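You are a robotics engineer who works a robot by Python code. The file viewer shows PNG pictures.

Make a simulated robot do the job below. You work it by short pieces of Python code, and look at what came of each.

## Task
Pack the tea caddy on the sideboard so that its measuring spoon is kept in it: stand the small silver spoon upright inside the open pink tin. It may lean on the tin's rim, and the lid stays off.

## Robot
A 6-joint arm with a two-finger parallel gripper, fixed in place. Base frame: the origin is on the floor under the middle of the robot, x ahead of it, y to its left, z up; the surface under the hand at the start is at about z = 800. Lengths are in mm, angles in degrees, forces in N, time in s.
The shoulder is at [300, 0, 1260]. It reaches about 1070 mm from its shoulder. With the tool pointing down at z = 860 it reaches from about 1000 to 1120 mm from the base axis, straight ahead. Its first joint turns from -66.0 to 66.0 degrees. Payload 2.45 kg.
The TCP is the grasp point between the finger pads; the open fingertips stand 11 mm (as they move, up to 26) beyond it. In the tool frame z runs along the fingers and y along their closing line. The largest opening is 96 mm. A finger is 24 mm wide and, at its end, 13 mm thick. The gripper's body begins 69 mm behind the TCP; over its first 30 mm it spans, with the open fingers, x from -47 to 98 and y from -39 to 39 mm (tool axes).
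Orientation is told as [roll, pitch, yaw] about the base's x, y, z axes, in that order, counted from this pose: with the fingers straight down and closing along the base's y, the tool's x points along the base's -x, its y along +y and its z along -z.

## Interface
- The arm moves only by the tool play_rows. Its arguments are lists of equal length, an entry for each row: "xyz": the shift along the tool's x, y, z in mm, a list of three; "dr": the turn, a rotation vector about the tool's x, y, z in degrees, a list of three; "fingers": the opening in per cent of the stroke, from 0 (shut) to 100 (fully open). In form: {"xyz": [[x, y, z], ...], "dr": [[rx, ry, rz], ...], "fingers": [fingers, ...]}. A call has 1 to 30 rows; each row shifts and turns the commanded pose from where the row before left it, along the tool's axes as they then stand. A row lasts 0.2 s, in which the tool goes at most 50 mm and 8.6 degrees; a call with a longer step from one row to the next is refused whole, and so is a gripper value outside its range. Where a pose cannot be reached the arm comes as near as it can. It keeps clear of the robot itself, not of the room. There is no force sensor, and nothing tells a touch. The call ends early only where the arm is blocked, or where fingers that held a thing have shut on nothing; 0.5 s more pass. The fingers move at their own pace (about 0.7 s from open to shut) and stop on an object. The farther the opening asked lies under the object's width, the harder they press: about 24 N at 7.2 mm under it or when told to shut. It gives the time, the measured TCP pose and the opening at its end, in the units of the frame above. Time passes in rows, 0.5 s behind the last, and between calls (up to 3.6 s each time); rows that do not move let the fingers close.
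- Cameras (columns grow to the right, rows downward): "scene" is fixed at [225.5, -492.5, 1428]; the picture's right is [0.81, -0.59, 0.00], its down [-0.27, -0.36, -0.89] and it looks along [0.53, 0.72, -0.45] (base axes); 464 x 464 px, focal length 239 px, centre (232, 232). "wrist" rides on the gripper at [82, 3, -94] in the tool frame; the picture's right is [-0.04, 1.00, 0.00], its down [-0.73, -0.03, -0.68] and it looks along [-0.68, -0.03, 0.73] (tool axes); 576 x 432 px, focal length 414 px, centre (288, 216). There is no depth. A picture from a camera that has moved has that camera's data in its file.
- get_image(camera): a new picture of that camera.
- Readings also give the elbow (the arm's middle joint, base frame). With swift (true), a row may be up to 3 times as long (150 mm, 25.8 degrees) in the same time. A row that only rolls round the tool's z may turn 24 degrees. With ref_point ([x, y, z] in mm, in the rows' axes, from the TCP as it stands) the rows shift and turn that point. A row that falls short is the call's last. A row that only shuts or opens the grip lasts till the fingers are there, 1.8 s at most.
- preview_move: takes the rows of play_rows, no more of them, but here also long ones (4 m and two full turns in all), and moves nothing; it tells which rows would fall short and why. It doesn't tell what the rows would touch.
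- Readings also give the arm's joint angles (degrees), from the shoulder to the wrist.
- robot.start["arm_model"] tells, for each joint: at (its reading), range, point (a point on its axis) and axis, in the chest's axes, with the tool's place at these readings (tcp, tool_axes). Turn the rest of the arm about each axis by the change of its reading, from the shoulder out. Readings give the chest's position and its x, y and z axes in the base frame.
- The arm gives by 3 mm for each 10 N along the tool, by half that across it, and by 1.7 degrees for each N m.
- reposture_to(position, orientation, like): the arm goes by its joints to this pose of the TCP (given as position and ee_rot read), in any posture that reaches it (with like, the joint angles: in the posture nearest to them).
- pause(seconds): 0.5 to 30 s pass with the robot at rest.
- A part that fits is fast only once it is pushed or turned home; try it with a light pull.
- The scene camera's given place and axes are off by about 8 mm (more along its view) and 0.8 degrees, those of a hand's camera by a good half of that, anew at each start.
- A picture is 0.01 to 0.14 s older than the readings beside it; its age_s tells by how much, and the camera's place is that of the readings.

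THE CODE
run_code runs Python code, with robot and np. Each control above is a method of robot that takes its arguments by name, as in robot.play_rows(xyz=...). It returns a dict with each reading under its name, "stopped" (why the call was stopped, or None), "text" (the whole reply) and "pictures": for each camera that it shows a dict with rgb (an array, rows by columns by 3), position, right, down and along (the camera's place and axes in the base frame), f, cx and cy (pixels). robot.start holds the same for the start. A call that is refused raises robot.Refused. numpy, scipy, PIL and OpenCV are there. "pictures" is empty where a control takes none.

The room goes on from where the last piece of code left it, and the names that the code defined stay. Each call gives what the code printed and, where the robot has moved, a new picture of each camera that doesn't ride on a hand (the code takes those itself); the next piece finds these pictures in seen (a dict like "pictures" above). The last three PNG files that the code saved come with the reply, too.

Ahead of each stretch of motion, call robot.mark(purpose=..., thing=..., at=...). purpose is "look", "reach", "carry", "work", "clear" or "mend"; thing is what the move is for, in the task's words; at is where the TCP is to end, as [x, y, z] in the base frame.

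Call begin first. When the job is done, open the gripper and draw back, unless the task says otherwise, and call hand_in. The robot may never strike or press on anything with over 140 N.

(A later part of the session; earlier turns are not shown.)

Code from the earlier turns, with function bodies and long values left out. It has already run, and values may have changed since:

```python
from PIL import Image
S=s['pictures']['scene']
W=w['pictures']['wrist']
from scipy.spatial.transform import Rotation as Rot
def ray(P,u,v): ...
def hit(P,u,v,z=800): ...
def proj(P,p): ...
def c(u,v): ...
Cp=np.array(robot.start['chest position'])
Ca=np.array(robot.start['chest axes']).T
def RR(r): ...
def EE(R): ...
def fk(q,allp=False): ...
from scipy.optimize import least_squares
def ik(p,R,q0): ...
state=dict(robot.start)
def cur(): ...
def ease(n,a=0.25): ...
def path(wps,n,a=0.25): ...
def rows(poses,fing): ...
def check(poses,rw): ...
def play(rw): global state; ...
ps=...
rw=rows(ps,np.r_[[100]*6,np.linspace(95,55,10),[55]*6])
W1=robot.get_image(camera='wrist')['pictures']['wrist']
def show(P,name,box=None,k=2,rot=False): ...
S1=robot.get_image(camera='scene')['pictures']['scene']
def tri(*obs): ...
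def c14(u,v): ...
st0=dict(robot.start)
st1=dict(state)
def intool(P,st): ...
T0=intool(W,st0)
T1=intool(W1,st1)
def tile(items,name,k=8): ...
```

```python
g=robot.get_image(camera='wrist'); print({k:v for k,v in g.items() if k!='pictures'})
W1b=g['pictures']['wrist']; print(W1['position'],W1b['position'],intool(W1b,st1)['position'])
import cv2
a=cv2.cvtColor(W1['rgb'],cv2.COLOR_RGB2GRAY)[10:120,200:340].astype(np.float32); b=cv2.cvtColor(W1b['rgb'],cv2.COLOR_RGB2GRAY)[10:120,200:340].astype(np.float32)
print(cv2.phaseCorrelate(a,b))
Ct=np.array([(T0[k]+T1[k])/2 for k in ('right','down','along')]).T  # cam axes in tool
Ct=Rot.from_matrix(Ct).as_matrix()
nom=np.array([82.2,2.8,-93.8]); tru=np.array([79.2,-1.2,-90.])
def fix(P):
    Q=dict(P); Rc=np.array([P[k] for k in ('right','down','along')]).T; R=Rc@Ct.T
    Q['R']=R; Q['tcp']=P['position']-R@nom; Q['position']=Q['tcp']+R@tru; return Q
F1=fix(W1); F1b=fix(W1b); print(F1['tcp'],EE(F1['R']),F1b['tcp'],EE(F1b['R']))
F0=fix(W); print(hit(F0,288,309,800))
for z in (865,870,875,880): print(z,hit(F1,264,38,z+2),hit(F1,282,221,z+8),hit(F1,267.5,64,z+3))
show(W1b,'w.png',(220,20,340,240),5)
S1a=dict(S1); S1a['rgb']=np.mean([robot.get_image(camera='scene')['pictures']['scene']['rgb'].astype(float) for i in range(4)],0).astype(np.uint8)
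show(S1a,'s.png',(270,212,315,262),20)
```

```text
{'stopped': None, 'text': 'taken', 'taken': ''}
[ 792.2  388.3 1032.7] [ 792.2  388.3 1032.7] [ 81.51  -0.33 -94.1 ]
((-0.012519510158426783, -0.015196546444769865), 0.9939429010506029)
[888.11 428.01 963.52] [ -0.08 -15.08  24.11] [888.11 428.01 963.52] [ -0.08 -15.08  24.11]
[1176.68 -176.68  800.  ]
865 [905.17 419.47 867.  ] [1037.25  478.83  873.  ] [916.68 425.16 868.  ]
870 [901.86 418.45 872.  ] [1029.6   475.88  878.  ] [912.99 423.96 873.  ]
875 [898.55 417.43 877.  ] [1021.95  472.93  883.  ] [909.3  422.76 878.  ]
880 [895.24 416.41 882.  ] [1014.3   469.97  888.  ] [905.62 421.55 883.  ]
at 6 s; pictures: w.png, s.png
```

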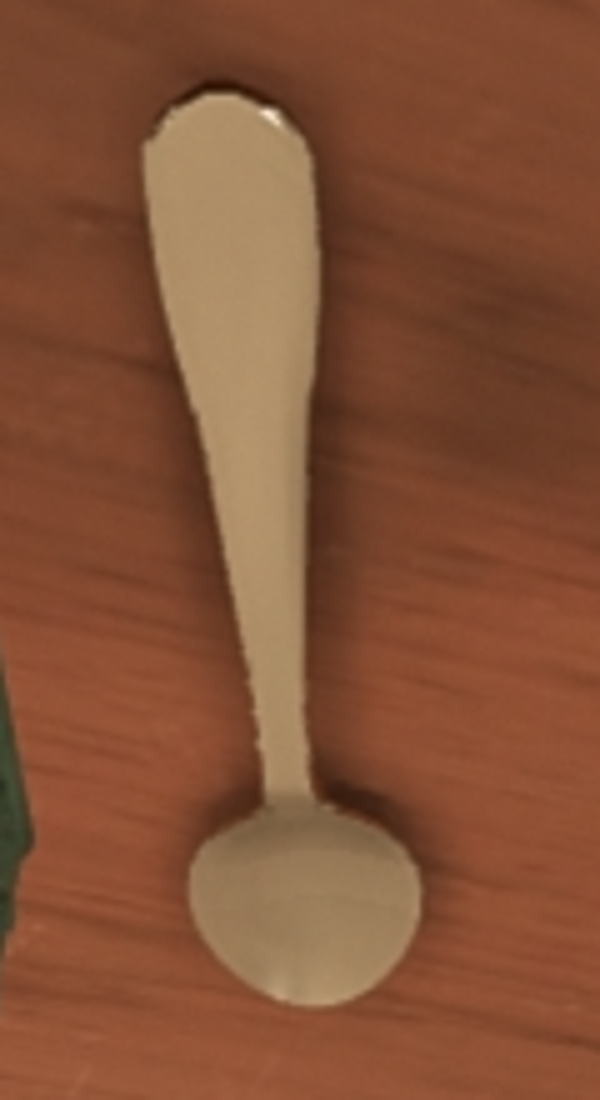

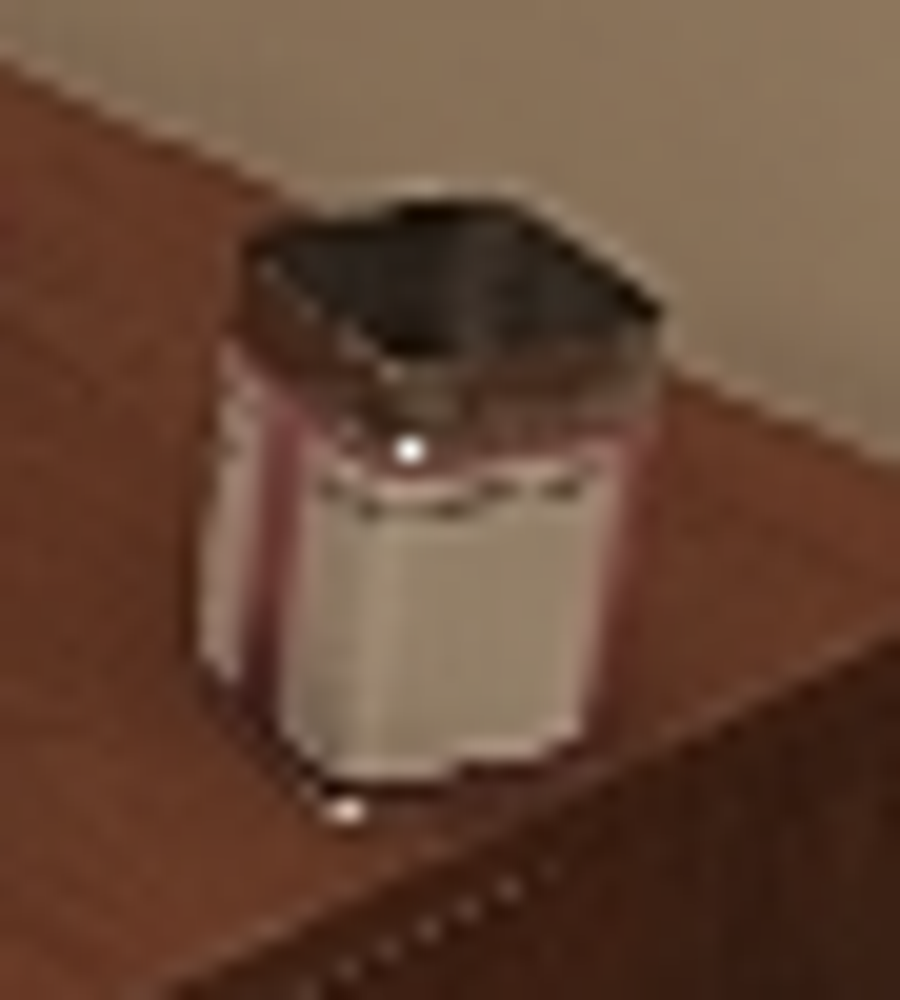

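```python
np.set_printoptions(precision=1,suppress=True)
def c20(u,v): return 270+u/20,212+v/20
for z in (868,875):
    b=hit(S,*c20(345,825),z); print('base',b,hit(S,*c20(190,690),z),hit(S,*c20(605,765),z))
    for h in (90,95,100,105): print(h,[hit(S,*c20(u,v),z+h) for u,v in [(400,362),(243,245),(490,197),(665,305)]])
q=np.array(state['joint angles'])
for p,r in [((908,422,922),(0,-6,24.2)),((910,423,900),(0,-3,24.2)),((910,423,900),(0,-4,24.2))]:
    print(ik(np.array(p,float),RR(r),q))
def Rrel(az,th):
    az,th=np.radians([az,th]); h=np.array([np.cos(az),np.sin(az),0]); up=np.array([0,0,1.])
    z=h*np.cos(th)-up*np.sin(th); x=h*np.sin(th)+up*np.cos(th); return np.c_[x,np.cross(z,x),z]
for az in (-53,-30,-8):
  for th,p in ((22,(1005,70,990)),(10,(990,100,1100))):
    for qi in ([-20,35,0,100,-60,-90,-100],[-20,35,0,100,60,-90,100]):
        qq,e=ik(np.array(p,float),Rrel(az,th),qi); print(az,th,qq,round(e,1),fk(qq,True)[2][3])
```

```text
base [954.9  88.1 868. ] [970.7 149.8 868. ] [1021.6   70.8  868. ]
90 [array([994.1, 119.8, 958. ]), array([1011.7,  183. ,  958. ]), array([1079.2,  167. ,  958. ]), array([1064.9,  103.9,  958. ])]
95 [array([985.9, 113.3, 963. ]), array([1003.3,  175.8,  963. ]), array([1070.1,  160. ,  963. ]), array([1056. ,   97.6,  963. ])]
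100 [array([977.8, 106.7, 968. ]), array([995. , 168.6, 968. ]), array([1061.,  153.,  968.]), array([1047. ,   91.2,  968. ])]
105 [array([969.6, 100.2, 973. ]), array([986.6, 161.4, 973. ]), array([1051.9,  146. ,  973. ]), array([1038.1,   84.9,  973. ])]
base [945.8  80.9 875. ] [961.4 141.7 875. ] [1011.6   63.8  875. ]
90 [array([982.7, 110.6, 965. ]), array([1000. ,  172.9,  965. ]), array([1066.4,  157.2,  965. ]), array([1052.4,   95. ,  965. ])]
95 [array([974.5, 104.1, 970. ]), array([991.6, 165.8, 970. ]), array([1057.4,  150.2,  970. ]), array([1043.5,   88.7,  970. ])]
100 [array([966.3,  97.6, 975. ]), array([983.3, 158.6, 975. ]), array([1048.3,  143.2,  975. ]), array([1034.5,   82.3,  975. ])]
105 [array([958.1,  91.1, 980. ]), array([974.9, 151.4, 980. ]), array([1039.2,  136.1,  980. ]), array([1025.6,   76. ,  980. ])]
(array([ -35.2,   46.9,    0. ,   72.2,   -1.2, -113.2,   10.4]), np.float64(5.867845559599452e-13))
(array([ -35. ,   47.7,    0. ,   67.4,   -0.6, -112.2,   10.5]), np.float64(3.335600549265815e-11))
(array([ -35. ,   47.1,    0. ,   68.5,   -0.8, -111.7,   10.5]), np.float64(7.908536382131e-12))
-53 22 [ -22.    31.7    0.    89.7  -63.6  -89.4 -124.4] 0.0 [548.9  99.6 902.8]
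-53 22 [-22.   31.7   0.   89.7 -63.6 -89.4 235.6] 0.0 [548.9  99.6 902.8]
-53 10 [ -26.2   35.4    0.    93.8  -75.5  -88.1 -130.4] 0.0 [560.9 127.5 920.8]
-53 10 [-26.2  35.4   0.   93.8 -75.5 -88.1 229.6] 0.0 [560.9 127.5 920.8]
-30 22 [ -18.2   23.5    0.   103.5  -45.9  -74.5 -141.8] 0.0 [504.1  66.2 868.2]
-30 22 [-18.2  23.5   0.  103.5 -45.9 -74.5 218.2] 0.0 [504.1  66.2 868.2]
-30 10 [ -22.7   27.2    0.   108.9  -55.   -73.2 -144.7] 0.0 [521.   91.6 882.9]
-30 10 [-22.7  27.2   0.  108.9 -55.  -73.2 215.3] 0.0 [521.   91.6 882.9]
-8 22 [ -11.2   18.8    0.   111.1  -19.8  -64.4 -163.7] 0.0 [478.3  34.3 851.8]
-8 22 [-11.2  18.8   0.  111.1 -19.8 -64.4 196.3] 0.0 [478.3  34.3 851.8]
-8 10 [ -15.5   22.2    0.   117.7  -26.1  -63.3 -163.3] 0.0 [498.3  53.9 863.3]
-8 10 [-15.5  22.2   0.  117.7 -26.1 -63.3 196.7] 0.0 [498.3  53.9 863.3]
at 6 s; pictures: none, as the robot has not moved
```

```python
ps=path([((907,421,922),RR((0,-5.5,24.2)))],5,a=0.4)
rw=rows(ps,np.linspace(50,35,5)); 
robot.mark(purpose='reach',thing='small silver spoon',at=[907,421,922])
r=play(rw); st2=dict(state)
W2=robot.get_image(camera='wrist')['pictures']['wrist']; F2=fix(W2); print(F2['tcp'],EE(F2['R']))
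show(W2,'w.png')
```

```text
time_s: 6.9
position: [906.0, 421.6, 922.5]
ee_rot: [-0.1, -5.6, 24.1]
finger_gap: 33.9
joint angles: [-35.1, 46.6, 0.0, 73.3, -1.3, -114.3, 10.5]
elbow: [590.0, 202.2, 982.7]
joints allow a turn about the tool's z of: [160.0, -180.0]
chest position: [302.6, -0.5, 1260.6]
chest axes: [[1.0, 0.0, -0.002], [0.0, 1.0, -0.0008], [0.002, 0.0008, 1.0]]
[906.7 420.5 922.1] [ 0.1 -5.5 24.2]
at 7 s; pictures: scene, w.png
```

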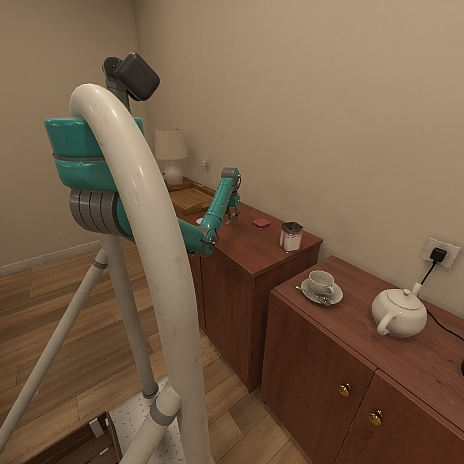

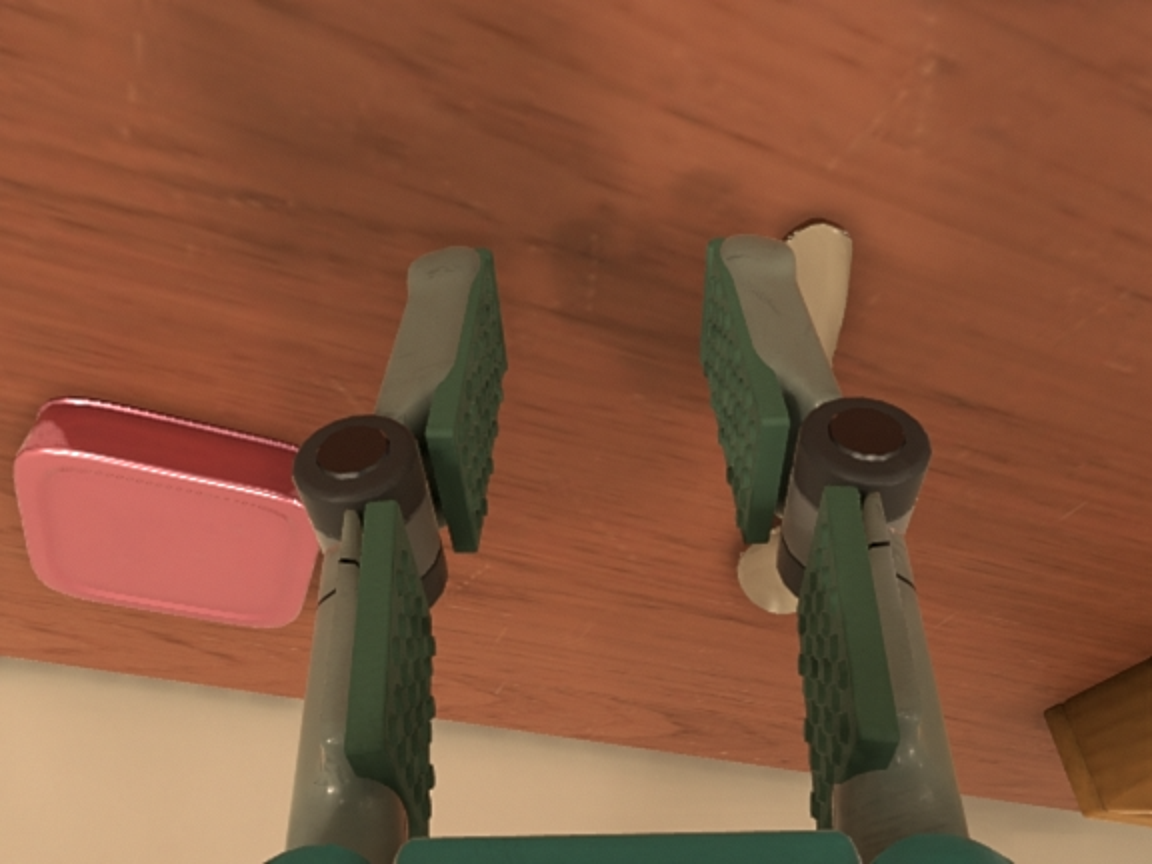

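```python
def ortho(P,z,x0=860,x1=1120,y0=300,y1=600,k=3):
    xs=np.arange(x1,x0,-1/k); ys=np.arange(y1,y0,-1/k); Y,X=np.meshgrid(ys,xs)
    q=np.stack([X,Y,np.full_like(X,z)],-1)-P['position']; d=q@P['along']
    u=P['cx']+P['f']*(q@P['right'])/d-.5; v=P['cy']+P['f']*(q@P['down'])/d-.5
    return cv2.remap(P['rgb'],u.astype(np.float32),v.astype(np.float32),cv2.INTER_CUBIC)
W2b=robot.get_image(camera='wrist')['pictures']['wrist']; F2b=fix(W2b)
Image.fromarray(np.hstack([ortho(F1,873),ortho(F2b,873)])).save('o.png')
S2=robot.get_image(camera='scene')['pictures']['scene']; show(S2,'s.png',(200,180,320,260),10)
```

```text
at 7 s; pictures: o.png, s.png
```

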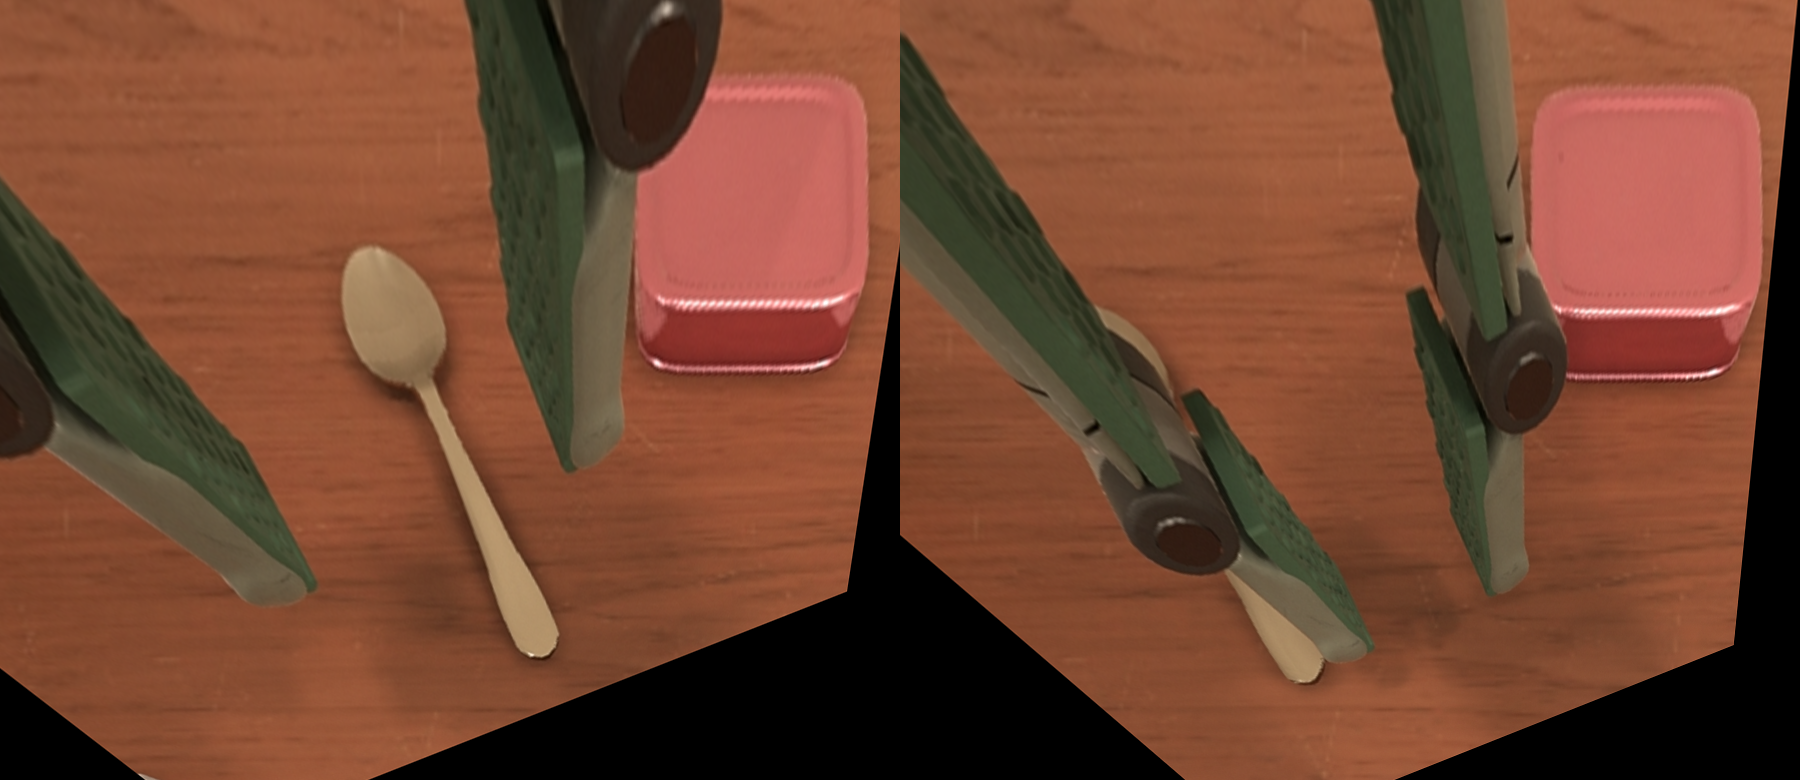

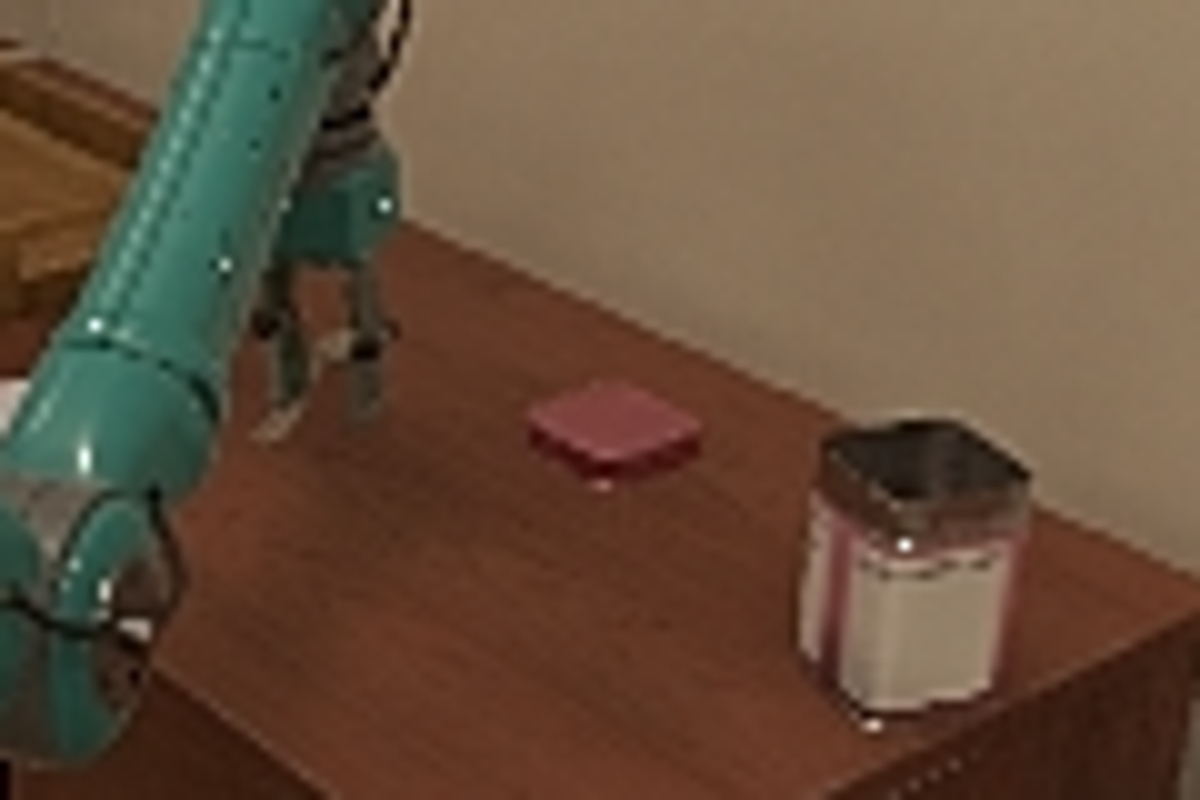

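```python
np.set_printoptions(precision=2,suppress=True)
def woodmask(o):
    o=cv2.GaussianBlur(o.astype(np.float32),(0,0),1.5); r,g,b=o[...,0]+1,o[...,1]+1,o[...,2]+1
    return ((r/g>1.55)&(r/g<2.05)&(g/b>1.3)&(r>80)).astype(np.uint8)
def hp(o):
    g=np.log(o.astype(np.float32).mean(2)+5); return cv2.GaussianBlur(g,(0,0),1.2)-cv2.GaussianBlur(g,(0,0),7)
def plane_fit(A,B,z0,box=(850,1130,290,640),k=2):
    x0,x1,y0,y1=box
    oa=ortho(A,z0,x0,x1,y0,y1,k); ob=ortho(B,z0,x0,x1,y0,y1,k)
    m=cv2.erode(woodmask(oa)&woodmask(ob),np.ones((25,25),np.uint8))
    H=np.eye(3,dtype=np.float32); best=None
    for dx in (-3,0,3):
      for dy in (-4,0,4):
        H=np.array([[1,0,dx],[0,1,dy],[0,0,1]],np.float32)
        try: cc,H=cv2.findTransformECC(hp(oa)*m,hp(ob),H,cv2.MOTION_HOMOGRAPHY,(3,100,1e-6),m,1)
        except Exception as e: continue
        if best is None or cc>best[0]: best=(cc,H)
    cc,H=best
    vv,uu=np.nonzero(m); sel=np.random.RandomState(0).choice(len(uu),200); pa=np.c_[uu[sel],vv[sel]].astype(float)
    pb=cv2.perspectiveTransform(pa[None],H.astype(float))[0]
    w=lambda p:np.array([x1-p[1]/k,y1-p[0]/k,z0])
    ia=np.array([proj(A,w(p)) for p in pa]); ib=np.array([proj(B,w(p)) for p in pb])
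    def pert(P,dp,dr):
        Q=dict(P); R=Rot.from_rotvec(np.radians(dr)).as_matrix(); Q['position']=P['position']+dp
        for kk in ('right','down','along'): Q[kk]=R@P[kk]
        return Q
    def f(x):
        A_=pert(A,np.zeros(3),x[1:4]); B_=pert(B,x[4:7],x[1:4]+x[7:10])
        e=np.array([proj(B_,hit(A_,*a,x[0]))-b for a,b in zip(ia,ib)]).ravel()/1.0
        return np.r_[e,x[1:4]/0.5,x[4:7]/0.8,x[7:10]/0.15]
    r=least_squares(f,np.r_[z0,np.zeros(9)]); cov=np.linalg.inv(r.jac.T@r.jac)
    print('cc',cc,'x',r.x,'sd',np.sqrt(np.diag(cov)),'rms',np.sqrt(np.mean(r.fun[:400]**2))); return r.x
print(F1['position'],F2b['position'])
x=plane_fit(F1,F2b,873); x=plane_fit(F1,F2b,x[0])
tile([(W2b,(225,105,275,205)),(W2b,(340,95,440,195))],'a.png')
show(W2b,'b.png',(355,250,425,320),10)
```

```text
[ 797.38  386.23 1029.82] [ 827.29  383.33 1004.  ]
cc 0.7846552852306937 x [862.5    0.9   -3.28   0.57   2.72  -3.06   5.19  -0.1    0.42  -0.08] sd [3.54 0.3  0.25 0.47 0.68 0.37 0.48 0.04 0.03 0.03] rms 0.3333106611199488
cc 0.524371658536867 x [923.67  13.18 -13.87   2.59  -2.3  -12.46  19.11   0.41   2.    -1.06] sd [2.67 0.22 0.23 0.47 0.7  0.47 0.29 0.04 0.03 0.05] rms 1.2064256730526368
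at 7 s; pictures: a.png, b.png
```

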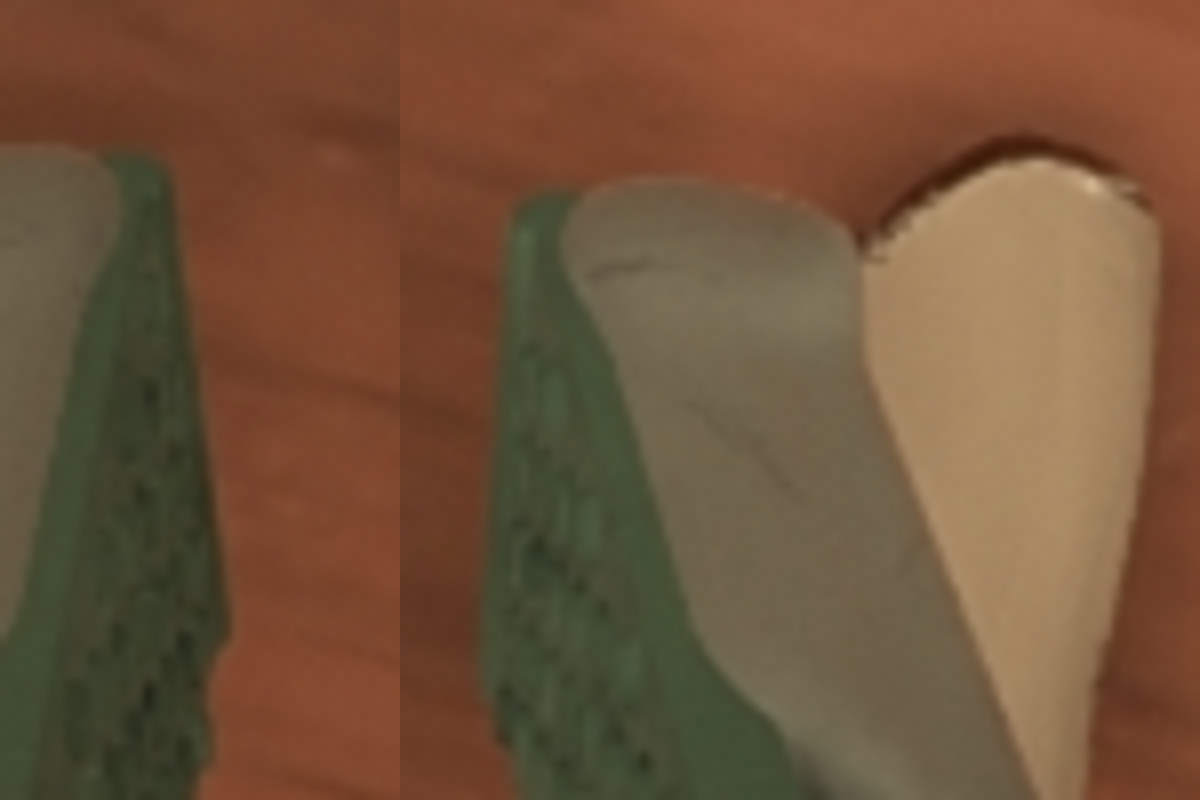

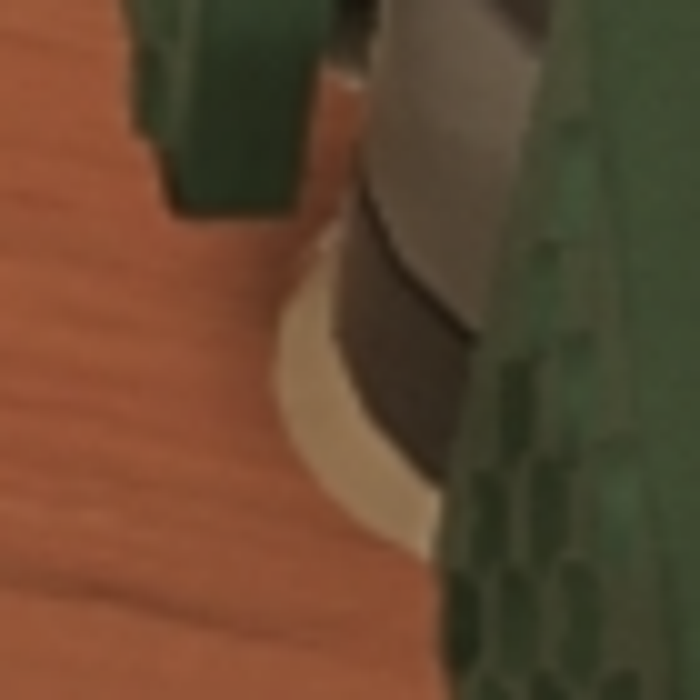

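```python
e=hit(F2b,410,111,875); b=hit(F2b,394,306,881); print(e,b,np.degrees(np.arctan2(*(b-e)[[1,0]])))
ps=path([((899,469,918),RR((0,-5,29)))],4,a=0.4)
rw=rows(ps,35)
robot.mark(purpose='reach',thing='small silver spoon',at=[899,469,918])
r=play(rw); st3=dict(state)
W3=robot.get_image(camera='wrist')['pictures']['wrist']; F3=fix(W3); print(F3['tcp'],EE(F3['R']))
show(W3,'w.png')
Image.fromarray(np.hstack([ortho(F2b,873),ortho(F3,873)])).save('o.png')
```

```text
[891.83 457.87 875.  ] [1007.4   523.84  881.  ] 29.720529968616084
time_s: 8.2
position: [900.4, 469.3, 918.4]
ee_rot: [0.1, -4.8, 29.0]
finger_gap: 33.9
joint angles: [-38.3, 50.0, 0.0, 66.0, -0.8, -111.1, 9.0]
elbow: [588.6, 226.7, 1003.6]
joints allow a turn about the tool's z of: [160.0, -180.0]
chest position: [302.6, -0.4, 1260.6]
chest axes: [[1.0, -0.0002, -0.002], [0.0002, 1.0, -0.0009], [0.002, 0.0009, 1.0]]
[899.8  467.85 917.95] [ 0.11 -4.71 29.07]
at 8 s; pictures: scene, w.png, o.png
```

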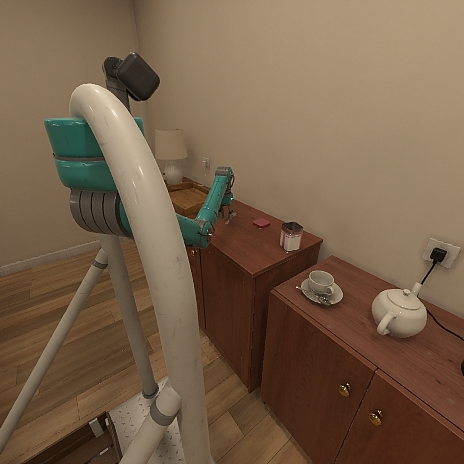

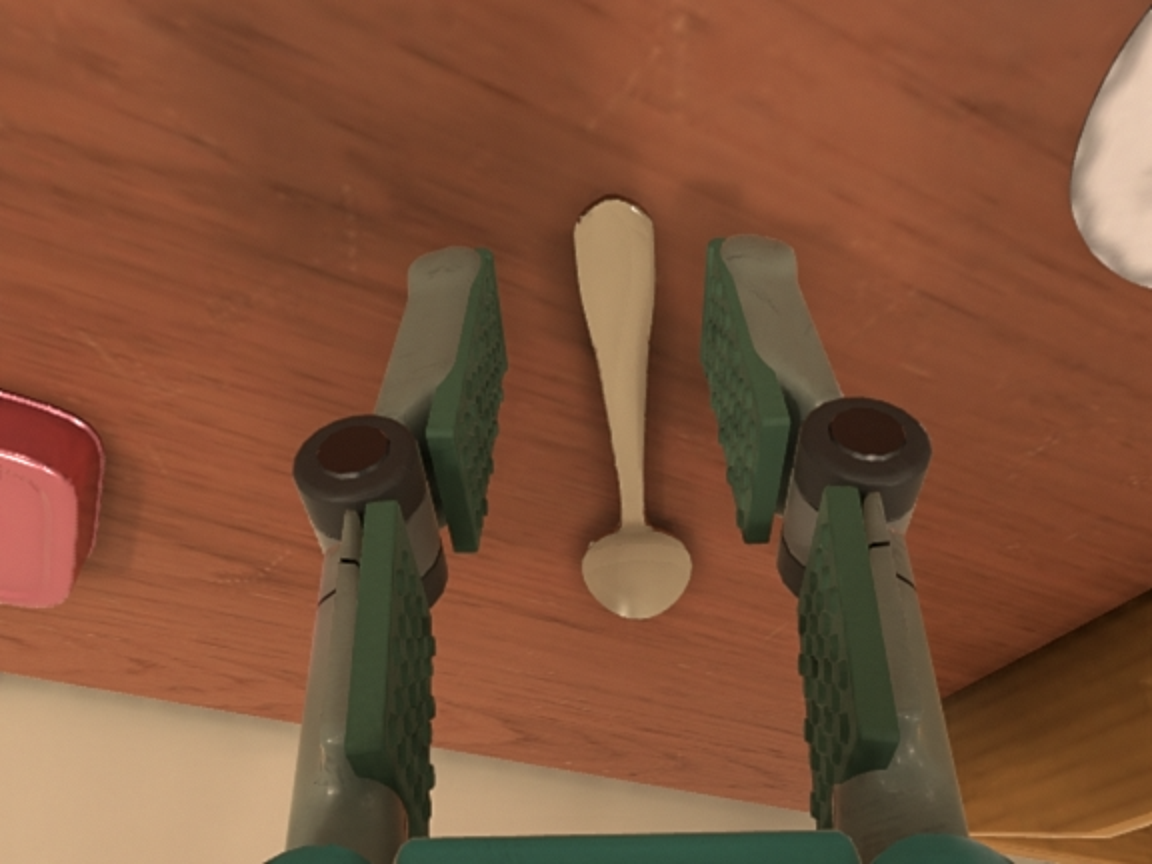

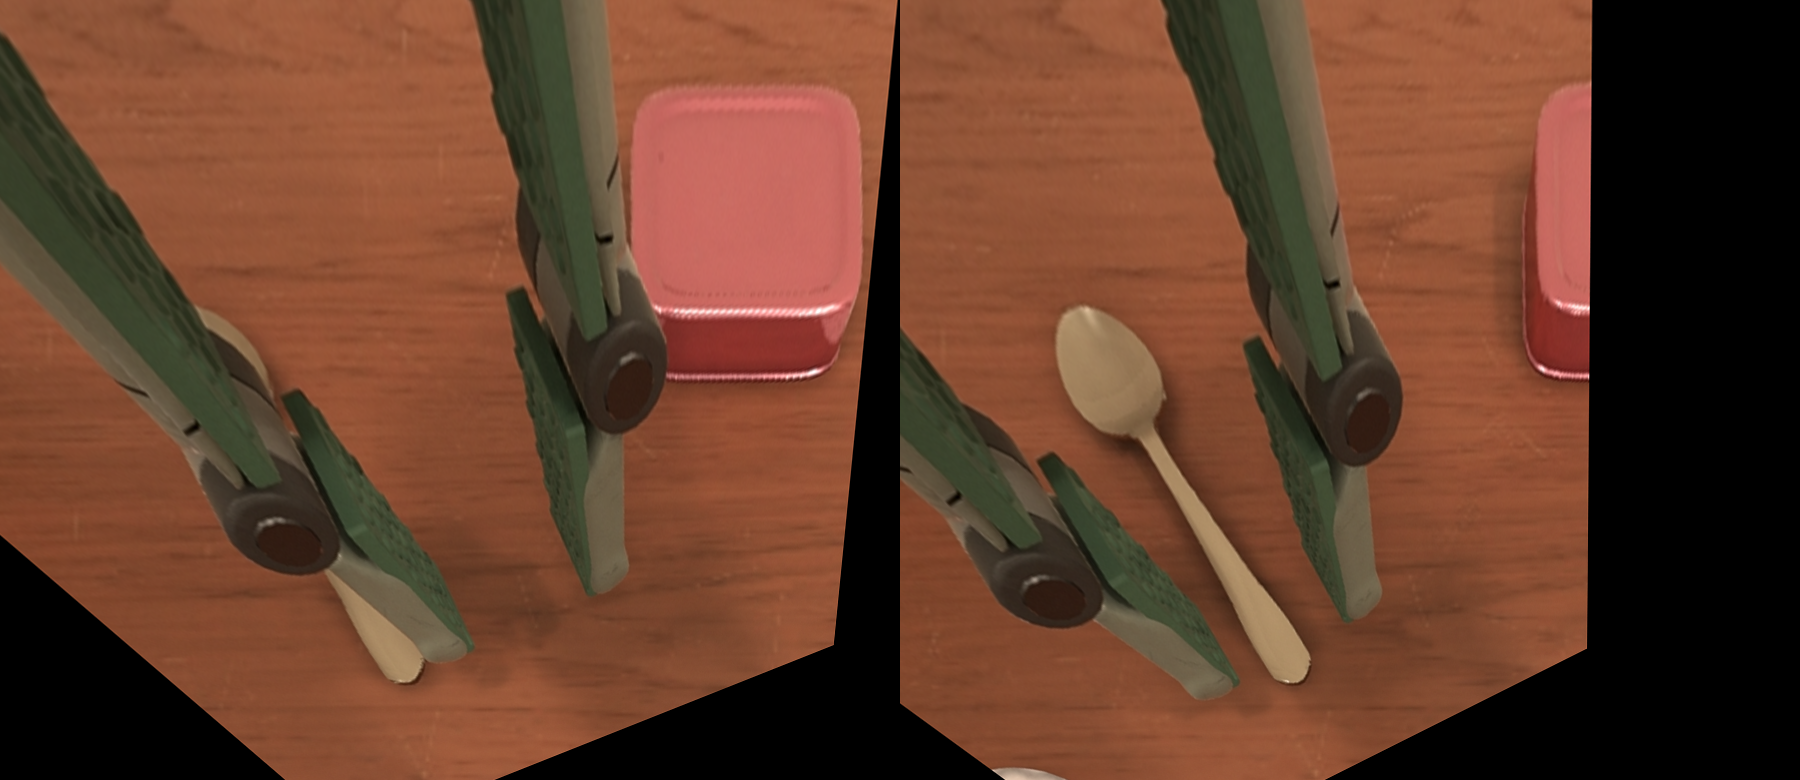

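```python
from scipy.ndimage import map_coordinates
def mkcam(P,tcp,R,dc=np.zeros(3)):
    Q=dict(P); Rd=Rot.from_rotvec(np.radians(dc)).as_matrix(); tip=np.array([0,0,20.])
    Rc=R@Rd@Ct; Q['position']=tcp+R@(tip+Rd@(tru-tip)); Q['right'],Q['down'],Q['along']=Rc.T; Q['tcp']=tcp; Q['R']=R; return Q
def fkc(st):
    global Cp,Ca
    old=(Cp,Ca); Cp=np.array(st['chest position']); Ca=np.array(st['chest axes']).T
    p,R=fk(st['joint angles']); Cp,Ca=old; return p,R
for st,F in ((st1,F1),(st2,F2b),(st3,F3)): print(st['position'],F['tcp'],fkc(st)[0],st['ee_rot'],EE(F['R']),EE(fkc(st)[1]))
def matches(A,B,z0,box=(850,1150,280,660),k=2,hw=22,sr=9):
    x0,x1,y0,y1=box
    oa=ortho(A,z0,x0,x1,y0,y1,k); ob=ortho(B,z0,x0,x1,y0,y1,k)
    m=cv2.erode(woodmask(oa)&woodmask(ob),np.ones((2*hw+13,2*hw+13),np.uint8))
    def h2(o):
        g=np.log(o.astype(np.float32).mean(2)+5); return cv2.GaussianBlur(g,(0,0),1.0)-cv2.GaussianBlur(g,(0,0),3.5)
    ha,hb=h2(oa),h2(ob); out=[]
    for v in range(hw+sr,ha.shape[0]-hw-sr-1,20):
        for u in range(hw+sr,ha.shape[1]-hw-sr-1,20):
            if not m[v,u]: continue
            c=cv2.matchTemplate(hb[v-hw-sr:v+hw+sr+1,u-hw-sr:u+hw+sr+1],ha[v-hw:v+hw+1,u-hw:u+hw+1],cv2.TM_CCOEFF_NORMED)
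            j,i=np.unravel_index(c.argmax(),c.shape)
            if c.max()<.6 or not(0<i<2*sr and 0<j<2*sr): continue
            cx=2*c[j,i]-c[j,i-1]-c[j,i+1]; cy=2*c[j,i]-c[j-1,i]-c[j+1,i]
            du=i-sr+(c[j,i+1]-c[j,i-1])/2/cx; dv=j-sr+(c[j+1,i]-c[j-1,i])/2/cy
            out.append((proj(A,[x1-v/k,y1-u/k,z0]),proj(B,[x1-(v+dv)/k,y1-(u+du)/k,z0]),np.sqrt(np.array([cy,cx])/(1.05-c.max()))))
    return out
def hits(P,uv,z):
    d=P['along']+np.outer((uv[:,0]-P['cx'])/P['f'],P['right'])+np.outer((uv[:,1]-P['cy'])/P['f'],P['down'])
    return P['position']+d*((z-P['position'][2])/d[:,2])[:,None]
def bundle(views,z0,its=2):
    n=len(views); base=[((np.array(st['position'])+F['tcp'])/2,Rot.from_matrix([RR(st['ee_rot']),F['R']]).mean().as_matrix()) for st,F in views]
    def cams(x): return [mkcam(views[i][1],base[i][0]+x[4+6*i:7+6*i],Rot.from_rotvec(np.radians(x[7+6*i:10+6*i])).as_matrix()@base[i][1],x[1:4]) for i in range(n)]
    x=np.r_[z0,np.zeros(3+6*n)]
    for it in range(its):
        C=cams(x); M={}
        for i in range(n):
            for j in range(i+1,n):
                m=matches(C[i],C[j],x[0])
                if len(m)>2: M[i,j]=[np.array([a[k] for a in m]) for k in range(3)]
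        def f(x):
            C=cams(x); e=[((hits(C[i],m[0],x[0])-hits(C[j],m[1],x[0]))[:,:2]*m[2]/0.12*(1002-862)/(1002-x[0])).ravel() for (i,j),m in M.items()]
            e=np.concatenate(e); e=np.sign(e)*np.sqrt(2*np.log1p(e*e/2))
            return np.r_[e,x[1:4]/0.5,(x[4:].reshape(n,6)/np.array([.6,.6,.5,.1,.1,.1])).ravel()]
        r=least_squares(f,x,x_scale=1.0); x=r.x; sd=np.sqrt(np.diag(np.linalg.inv(r.jac.T@r.jac)))
        print({k:len(v[0]) for k,v in M.items()},'z',x[0],sd[0],'dc',x[1:4],sd[1:4],'rms',np.sqrt(np.mean(r.fun**2))); print(x[4:].reshape(n,6))
    return x,cams(x)
x,C=bundle([(st1,F1),(st2,F2b),(st3,F3)],862)
```

```text
[886.3, 430.4, 962.9] [888.11 428.01 963.52] [885.39 427.72 966.46] [-0.2, -15.0, 24.1] [ -0.08 -15.08  24.11] [ -0.27 -15.17  24.06]
[906.0, 421.6, 922.5] [906.58 420.34 922.05] [904.79 418.86 925.87] [-0.1, -5.6, 24.1] [ 0.09 -5.53 24.15] [-0.14 -5.69 24.02]
[900.4, 469.3, 918.4] [899.8  467.85 917.95] [897.68 467.63 921.81] [0.1, -4.8, 29.0] [ 0.11 -4.71 29.07] [ 0.01 -4.92 28.98]
{(0, 1): 124, (0, 2): 106, (1, 2): 46} z 858.1347472909889 1.937478773928228 dc [ 0.04 -0.22  0.16] [0.11 0.09 0.36] rms 0.5874502874389373
[[ 0.17  0.15 -0.44  0.02  0.02  0.01]
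 [ 0.58 -0.61 -0.1  -0.04 -0.03 -0.02]
 [-0.74  0.47  0.29  0.02  0.01  0.  ]]
{(0, 1): 121, (0, 2): 98, (1, 2): 43} z 858.1973547937648 1.934621613947763 dc [ 0.07 -0.25  0.13] [0.11 0.1  0.36] rms 0.588436343091059
[[ 0.16  0.14 -0.46  0.02  0.02  0.02]
 [ 0.59 -0.62 -0.05 -0.03 -0.03 -0.02]
 [-0.76  0.48  0.28  0.01  0.   -0.  ]]
at 8 s; pictures: none, as the robot has not moved
```

```python
ZT=x[0]; C3=C[2]
e=hit(C3,306.5,97.5,ZT+0.5); e2=hit(C3,306.5,99.8,ZT+2.5); nk=hit(C3,316.3,260,ZT+7); b=hit(C3,319,309.5,ZT+9)
print(e,e2,nk,b,np.linalg.norm(b-e),np.degrees(np.arctan2(*(b-e)[[1,0]])))
print('width',np.linalg.norm(hit(C3,287,122,ZT+3)-hit(C3,327.5,120,ZT+3)),'at',np.linalg.norm(hit(C3,307,125,ZT+3)-e),'bowl w',np.linalg.norm(hit(C3,291.5,285,ZT+7)-hit(C3,346,283,ZT+7)))
print('wall',hit(C3,1,336,ZT),hit(C3,400,404,ZT))
Image.fromarray(ortho(C3,ZT+2.5,885,1045,455,565,6)).save('o.png')
show(W3,'w.png',(270,85,360,320),4)
```

```text
[899.75 472.52 858.7 ] [899.57 472.34 860.7 ] [983.83 523.98 865.2 ] [1027.69  550.61  867.2 ] 150.13622700837087 31.398812360137303
width 16.29915643361475 at 11.37378879365029 bowl w 32.62573070167319
wall [1181.69  363.21  858.2 ] [1174.07  731.49  858.2 ]
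at 8 s; pictures: o.png, w.png
```

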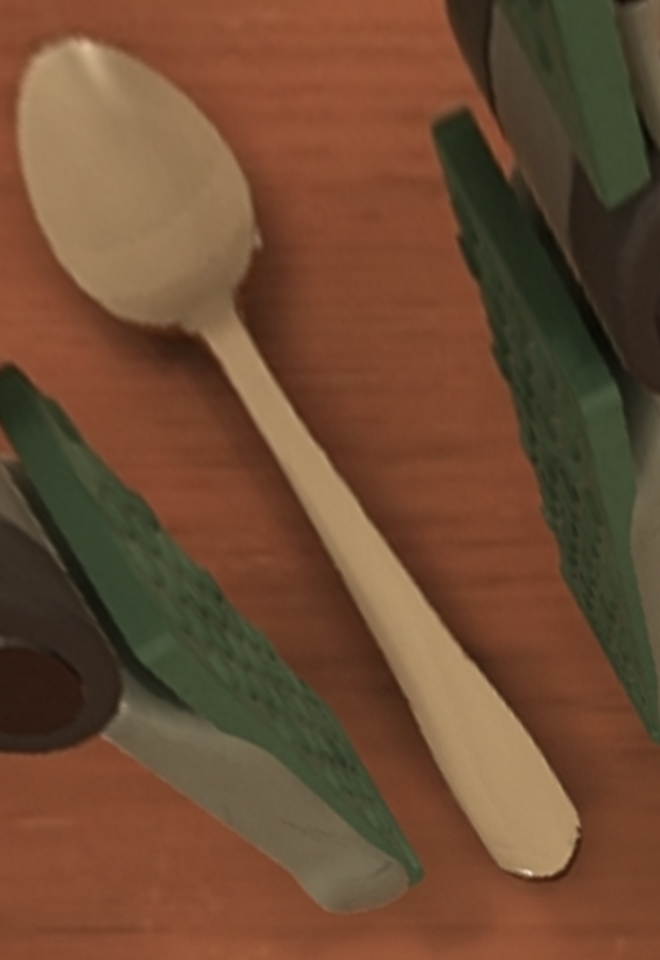

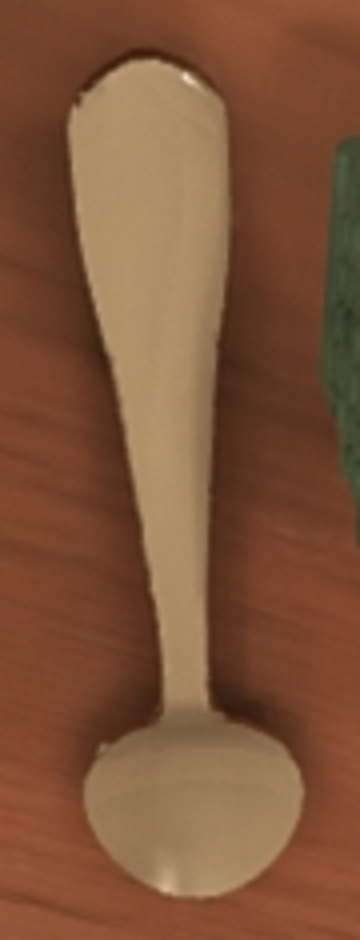

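```python
state=dict(state); state['position']=C3['tcp'].tolist(); state['ee_rot']=EE(C3['R']).tolist()
G=(911.3,479.6,885.0)
ps=path([(G,RR((0,-3,31.4)))],5,a=0.45)
robot.mark(purpose='reach',thing='small silver spoon',at=list(G))
r=play(rows(ps,35)); st4=dict(state)
W4=robot.get_image(camera='wrist')['pictures']['wrist']; F4=fix(W4); print(F4['tcp'],EE(F4['R']),fkc(st4)[0])
show(W4,'w.png'); show(W4,'a.png',(180,80,430,230),5)
x,C=bundle([(st1,F1),(st2,F2b),(st3,F3),(st4,F4)],859)
print(C[3]['tcp'])
```

```text
time_s: 9.6
position: [911.0, 478.5, 886.9]
ee_rot: [-0.1, -3.1, 31.3]
finger_gap: 33.9
joint angles: [-38.2, 52.0, 0.0, 57.3, -0.4, -106.1, 6.8]
elbow: [597.0, 234.7, 1017.9]
joints allow a turn about the tool's z of: [160.0, -170.0]
chest position: [302.3, -0.6, 1260.7]
chest axes: [[1.0, 0.0, -0.0018], [0.0, 1.0, -0.0007], [0.0018, 0.0007, 1.0]]
[912.06 478.52 885.97] [-0.   -3.02 31.38] [909.46 477.21 890.19]
{(0, 1): 127, (0, 2): 99, (0, 3): 59, (1, 2): 44, (1, 3): 27, (2, 3): 136} z 857.4070911155906 1.2130616869253108 dc [ 0.   -0.34 -0.05] [0.08 0.07 0.32] rms 0.5753423287935208
[[ 0.09  0.05 -0.49  0.03  0.01  0.02]
 [ 0.74 -0.59 -0.17 -0.07 -0.04 -0.02]
 [-0.77  0.63  0.21 -0.02 -0.    0.01]
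 [-0.06 -0.09  0.04  0.06  0.03  0.  ]]
{(0, 1): 124, (0, 2): 98, (0, 3): 64, (1, 2): 44, (1, 3): 30, (2, 3): 146} z 857.5101711200018 1.2111516224739407 dc [-0.   -0.33 -0.02] [0.08 0.07 0.32] rms 0.5340033193477485
[[ 0.1   0.06 -0.48  0.03  0.02  0.02]
 [ 0.73 -0.62 -0.17 -0.06 -0.04 -0.02]
 [-0.77  0.64  0.22 -0.02 -0.01  0.01]
 [-0.07 -0.08  0.07  0.06  0.03 -0.  ]]
[911.46 478.43 886.5 ]
at 10 s; pictures: scene, w.png, a.png
```

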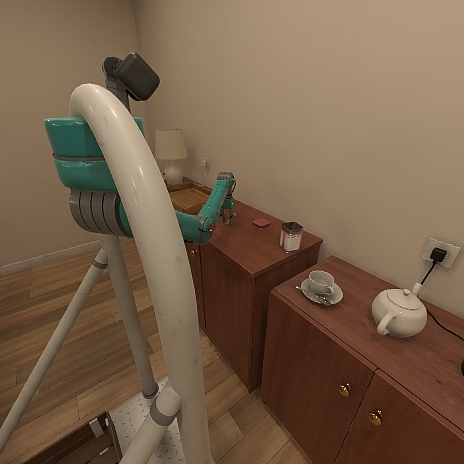

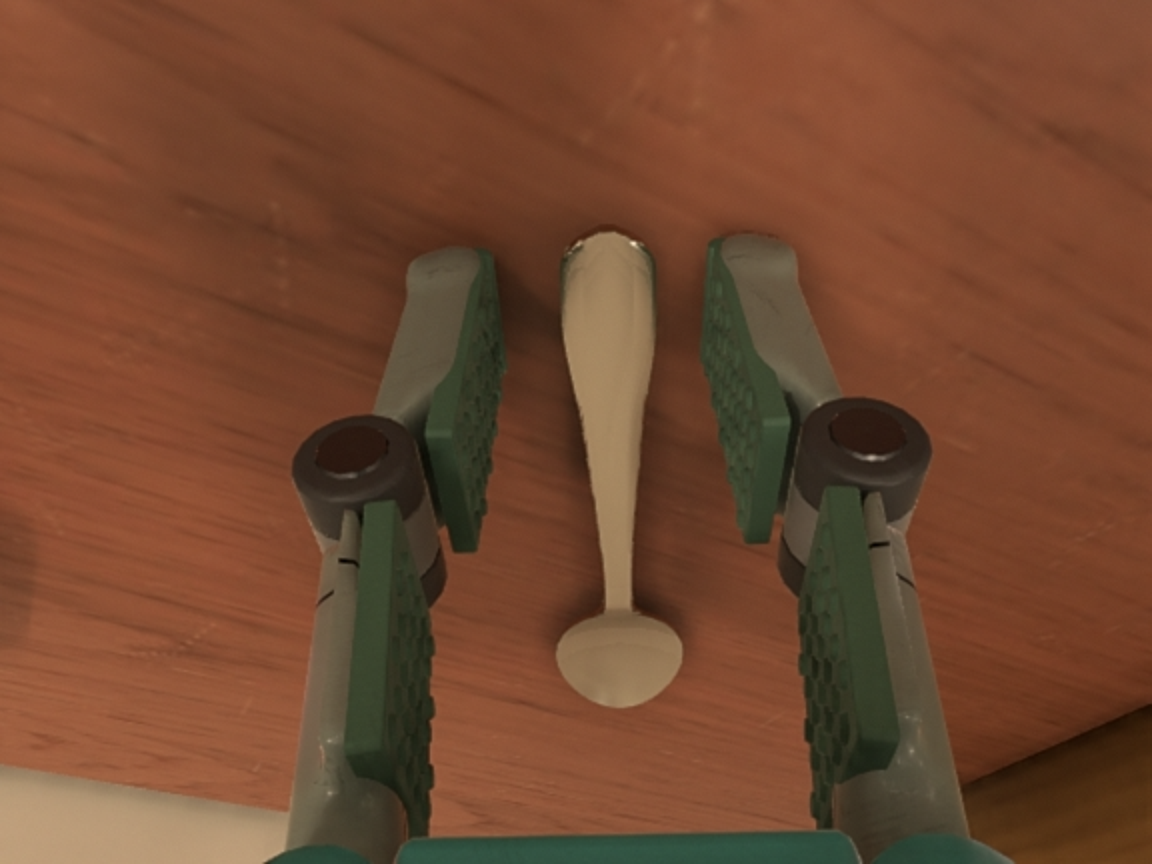

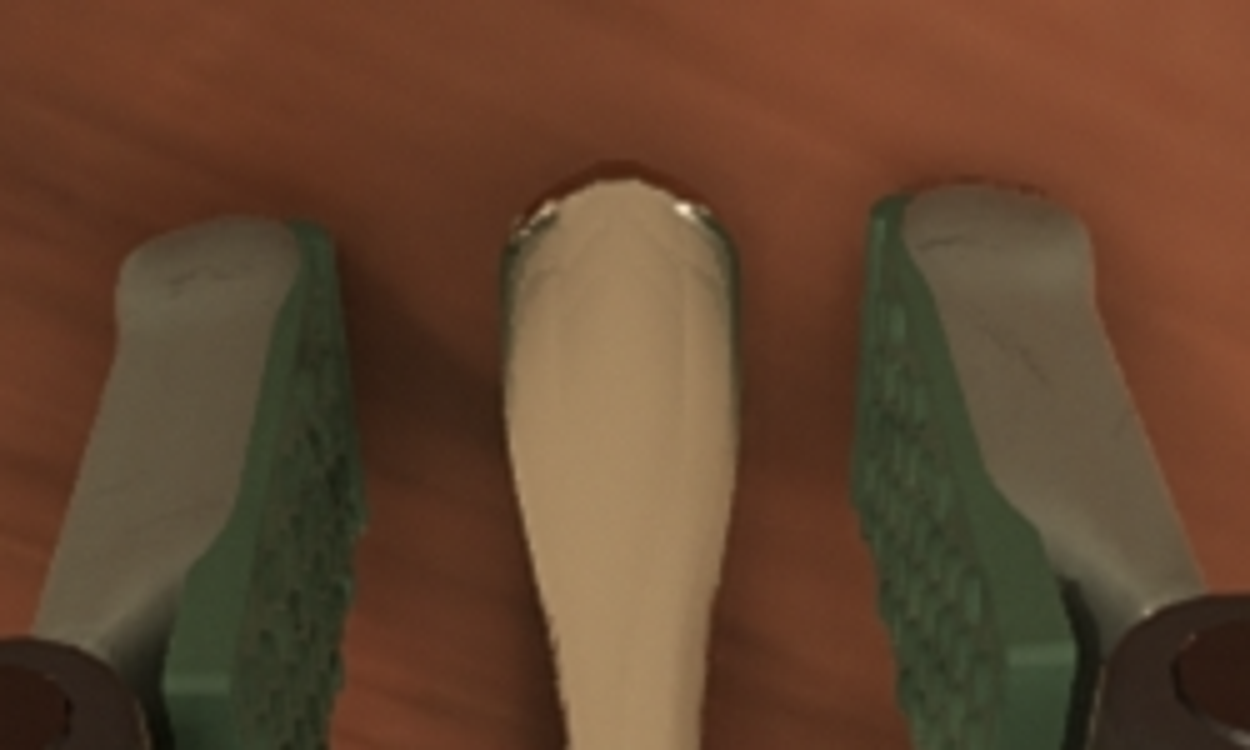

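```python
def shift(A,B,box):
    a=cv2.cvtColor(A['rgb'],cv2.COLOR_RGB2LAB)[box[1]:box[3],box[0]:box[2],1].astype(np.float32); b=cv2.cvtColor(B['rgb'],cv2.COLOR_RGB2LAB)[box[1]:box[3],box[0]:box[2],1].astype(np.float32)
    return cv2.findTransformECC(a,b,np.eye(2,3,dtype=np.float32),cv2.MOTION_TRANSLATION,(3,100,1e-6),None,3)[1][:,2]
for box in [(195,115,262,190),(343,110,410,190),(140,200,180,270),(430,190,475,270)]:
    print(box,shift(W2b,W3,box),shift(W3,W4,box))
A=np.mean([robot.get_image(camera='wrist')['pictures']['wrist']['rgb'].astype(float) for i in range(5)],0)
g=A[80:230,180:430,0]; g=np.clip((g-50)/(135-50),0,1)*255
Image.fromarray(g.astype(np.uint8)).resize((1250,750),Image.BICUBIC).save('a.png')
```

```text
(195, 115, 262, 190) [0.15 0.25] [0.13 0.27]
(343, 110, 410, 190) [-0.3  -0.84] [-0.02 -0.08]
(140, 200, 180, 270) [0.19 0.55] [-0.57  0.07]
(430, 190, 475, 270) [-0.07  0.1 ] [0.   0.42]
at 10 s; pictures: a.png
```

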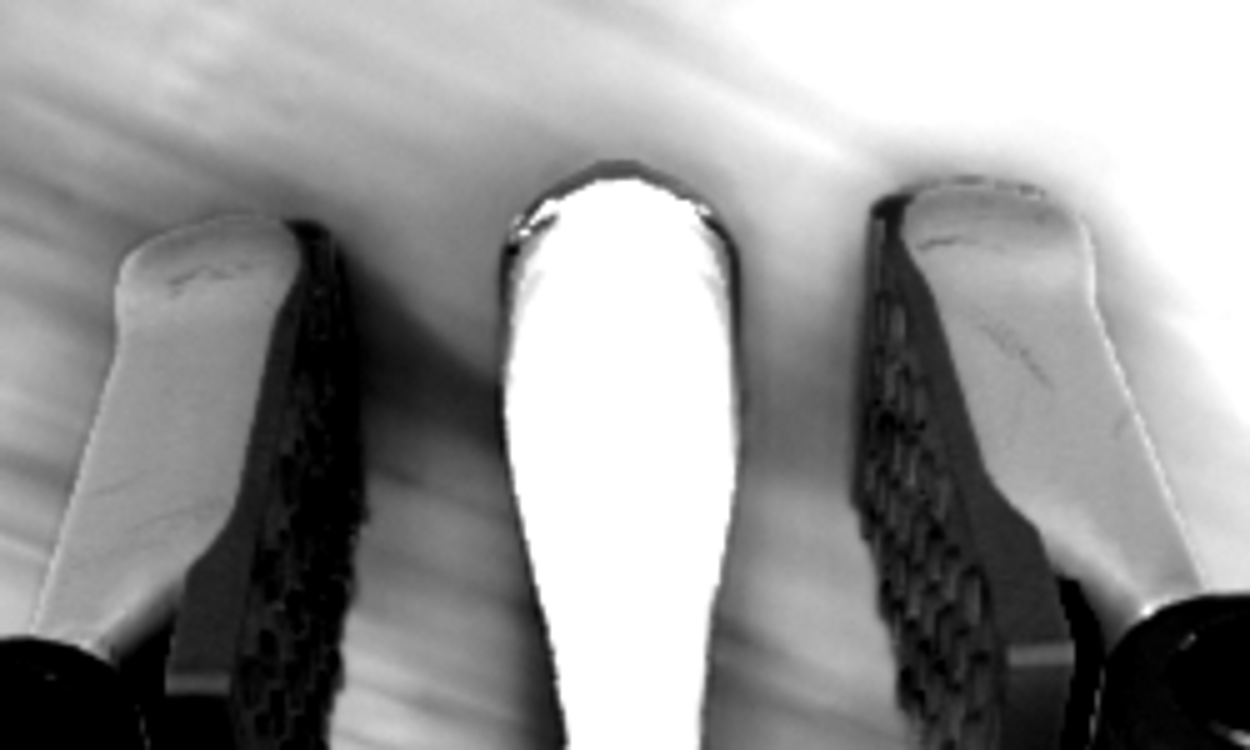

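```python
robot.mark(purpose='reach',thing='small silver spoon',at=[911,479,885])
r=play(dict(xyz=[[0,0,0.7],[0,0,0]],dr=[[0,0,0]]*2,fingers=[22,0])); st5=dict(state)
W5=robot.get_image(camera='wrist')['pictures']['wrist']; F5=fix(W5); print(F5['tcp'],EE(F5['R']),fkc(st5)[0])
show(W5,'w.png'); show(W5,'a.png',(220,90,390,230),6)
```

```text
time_s: 11.3
position: [912.4, 478.0, 888.4]
ee_rot: [-0.1, -3.2, 31.4]
finger_gap: 0.2
joint angles: [-38.2, 52.0, 0.0, 57.5, -0.6, -106.3, 6.7]
elbow: [593.7, 234.7, 1020.0]
joints allow a turn about the tool's z of: [160.0, -170.0]
chest position: [302.3, -0.7, 1260.7]
chest axes: [[1.0, 0.0, -0.0017], [0.0, 1.0, -0.0007], [0.0017, 0.0007, 1.0]]
[911.97 478.31 887.26] [-0.2  -3.15 31.43] [909.7  476.32 891.61]
at 11 s; pictures: scene, w.png, a.png
```

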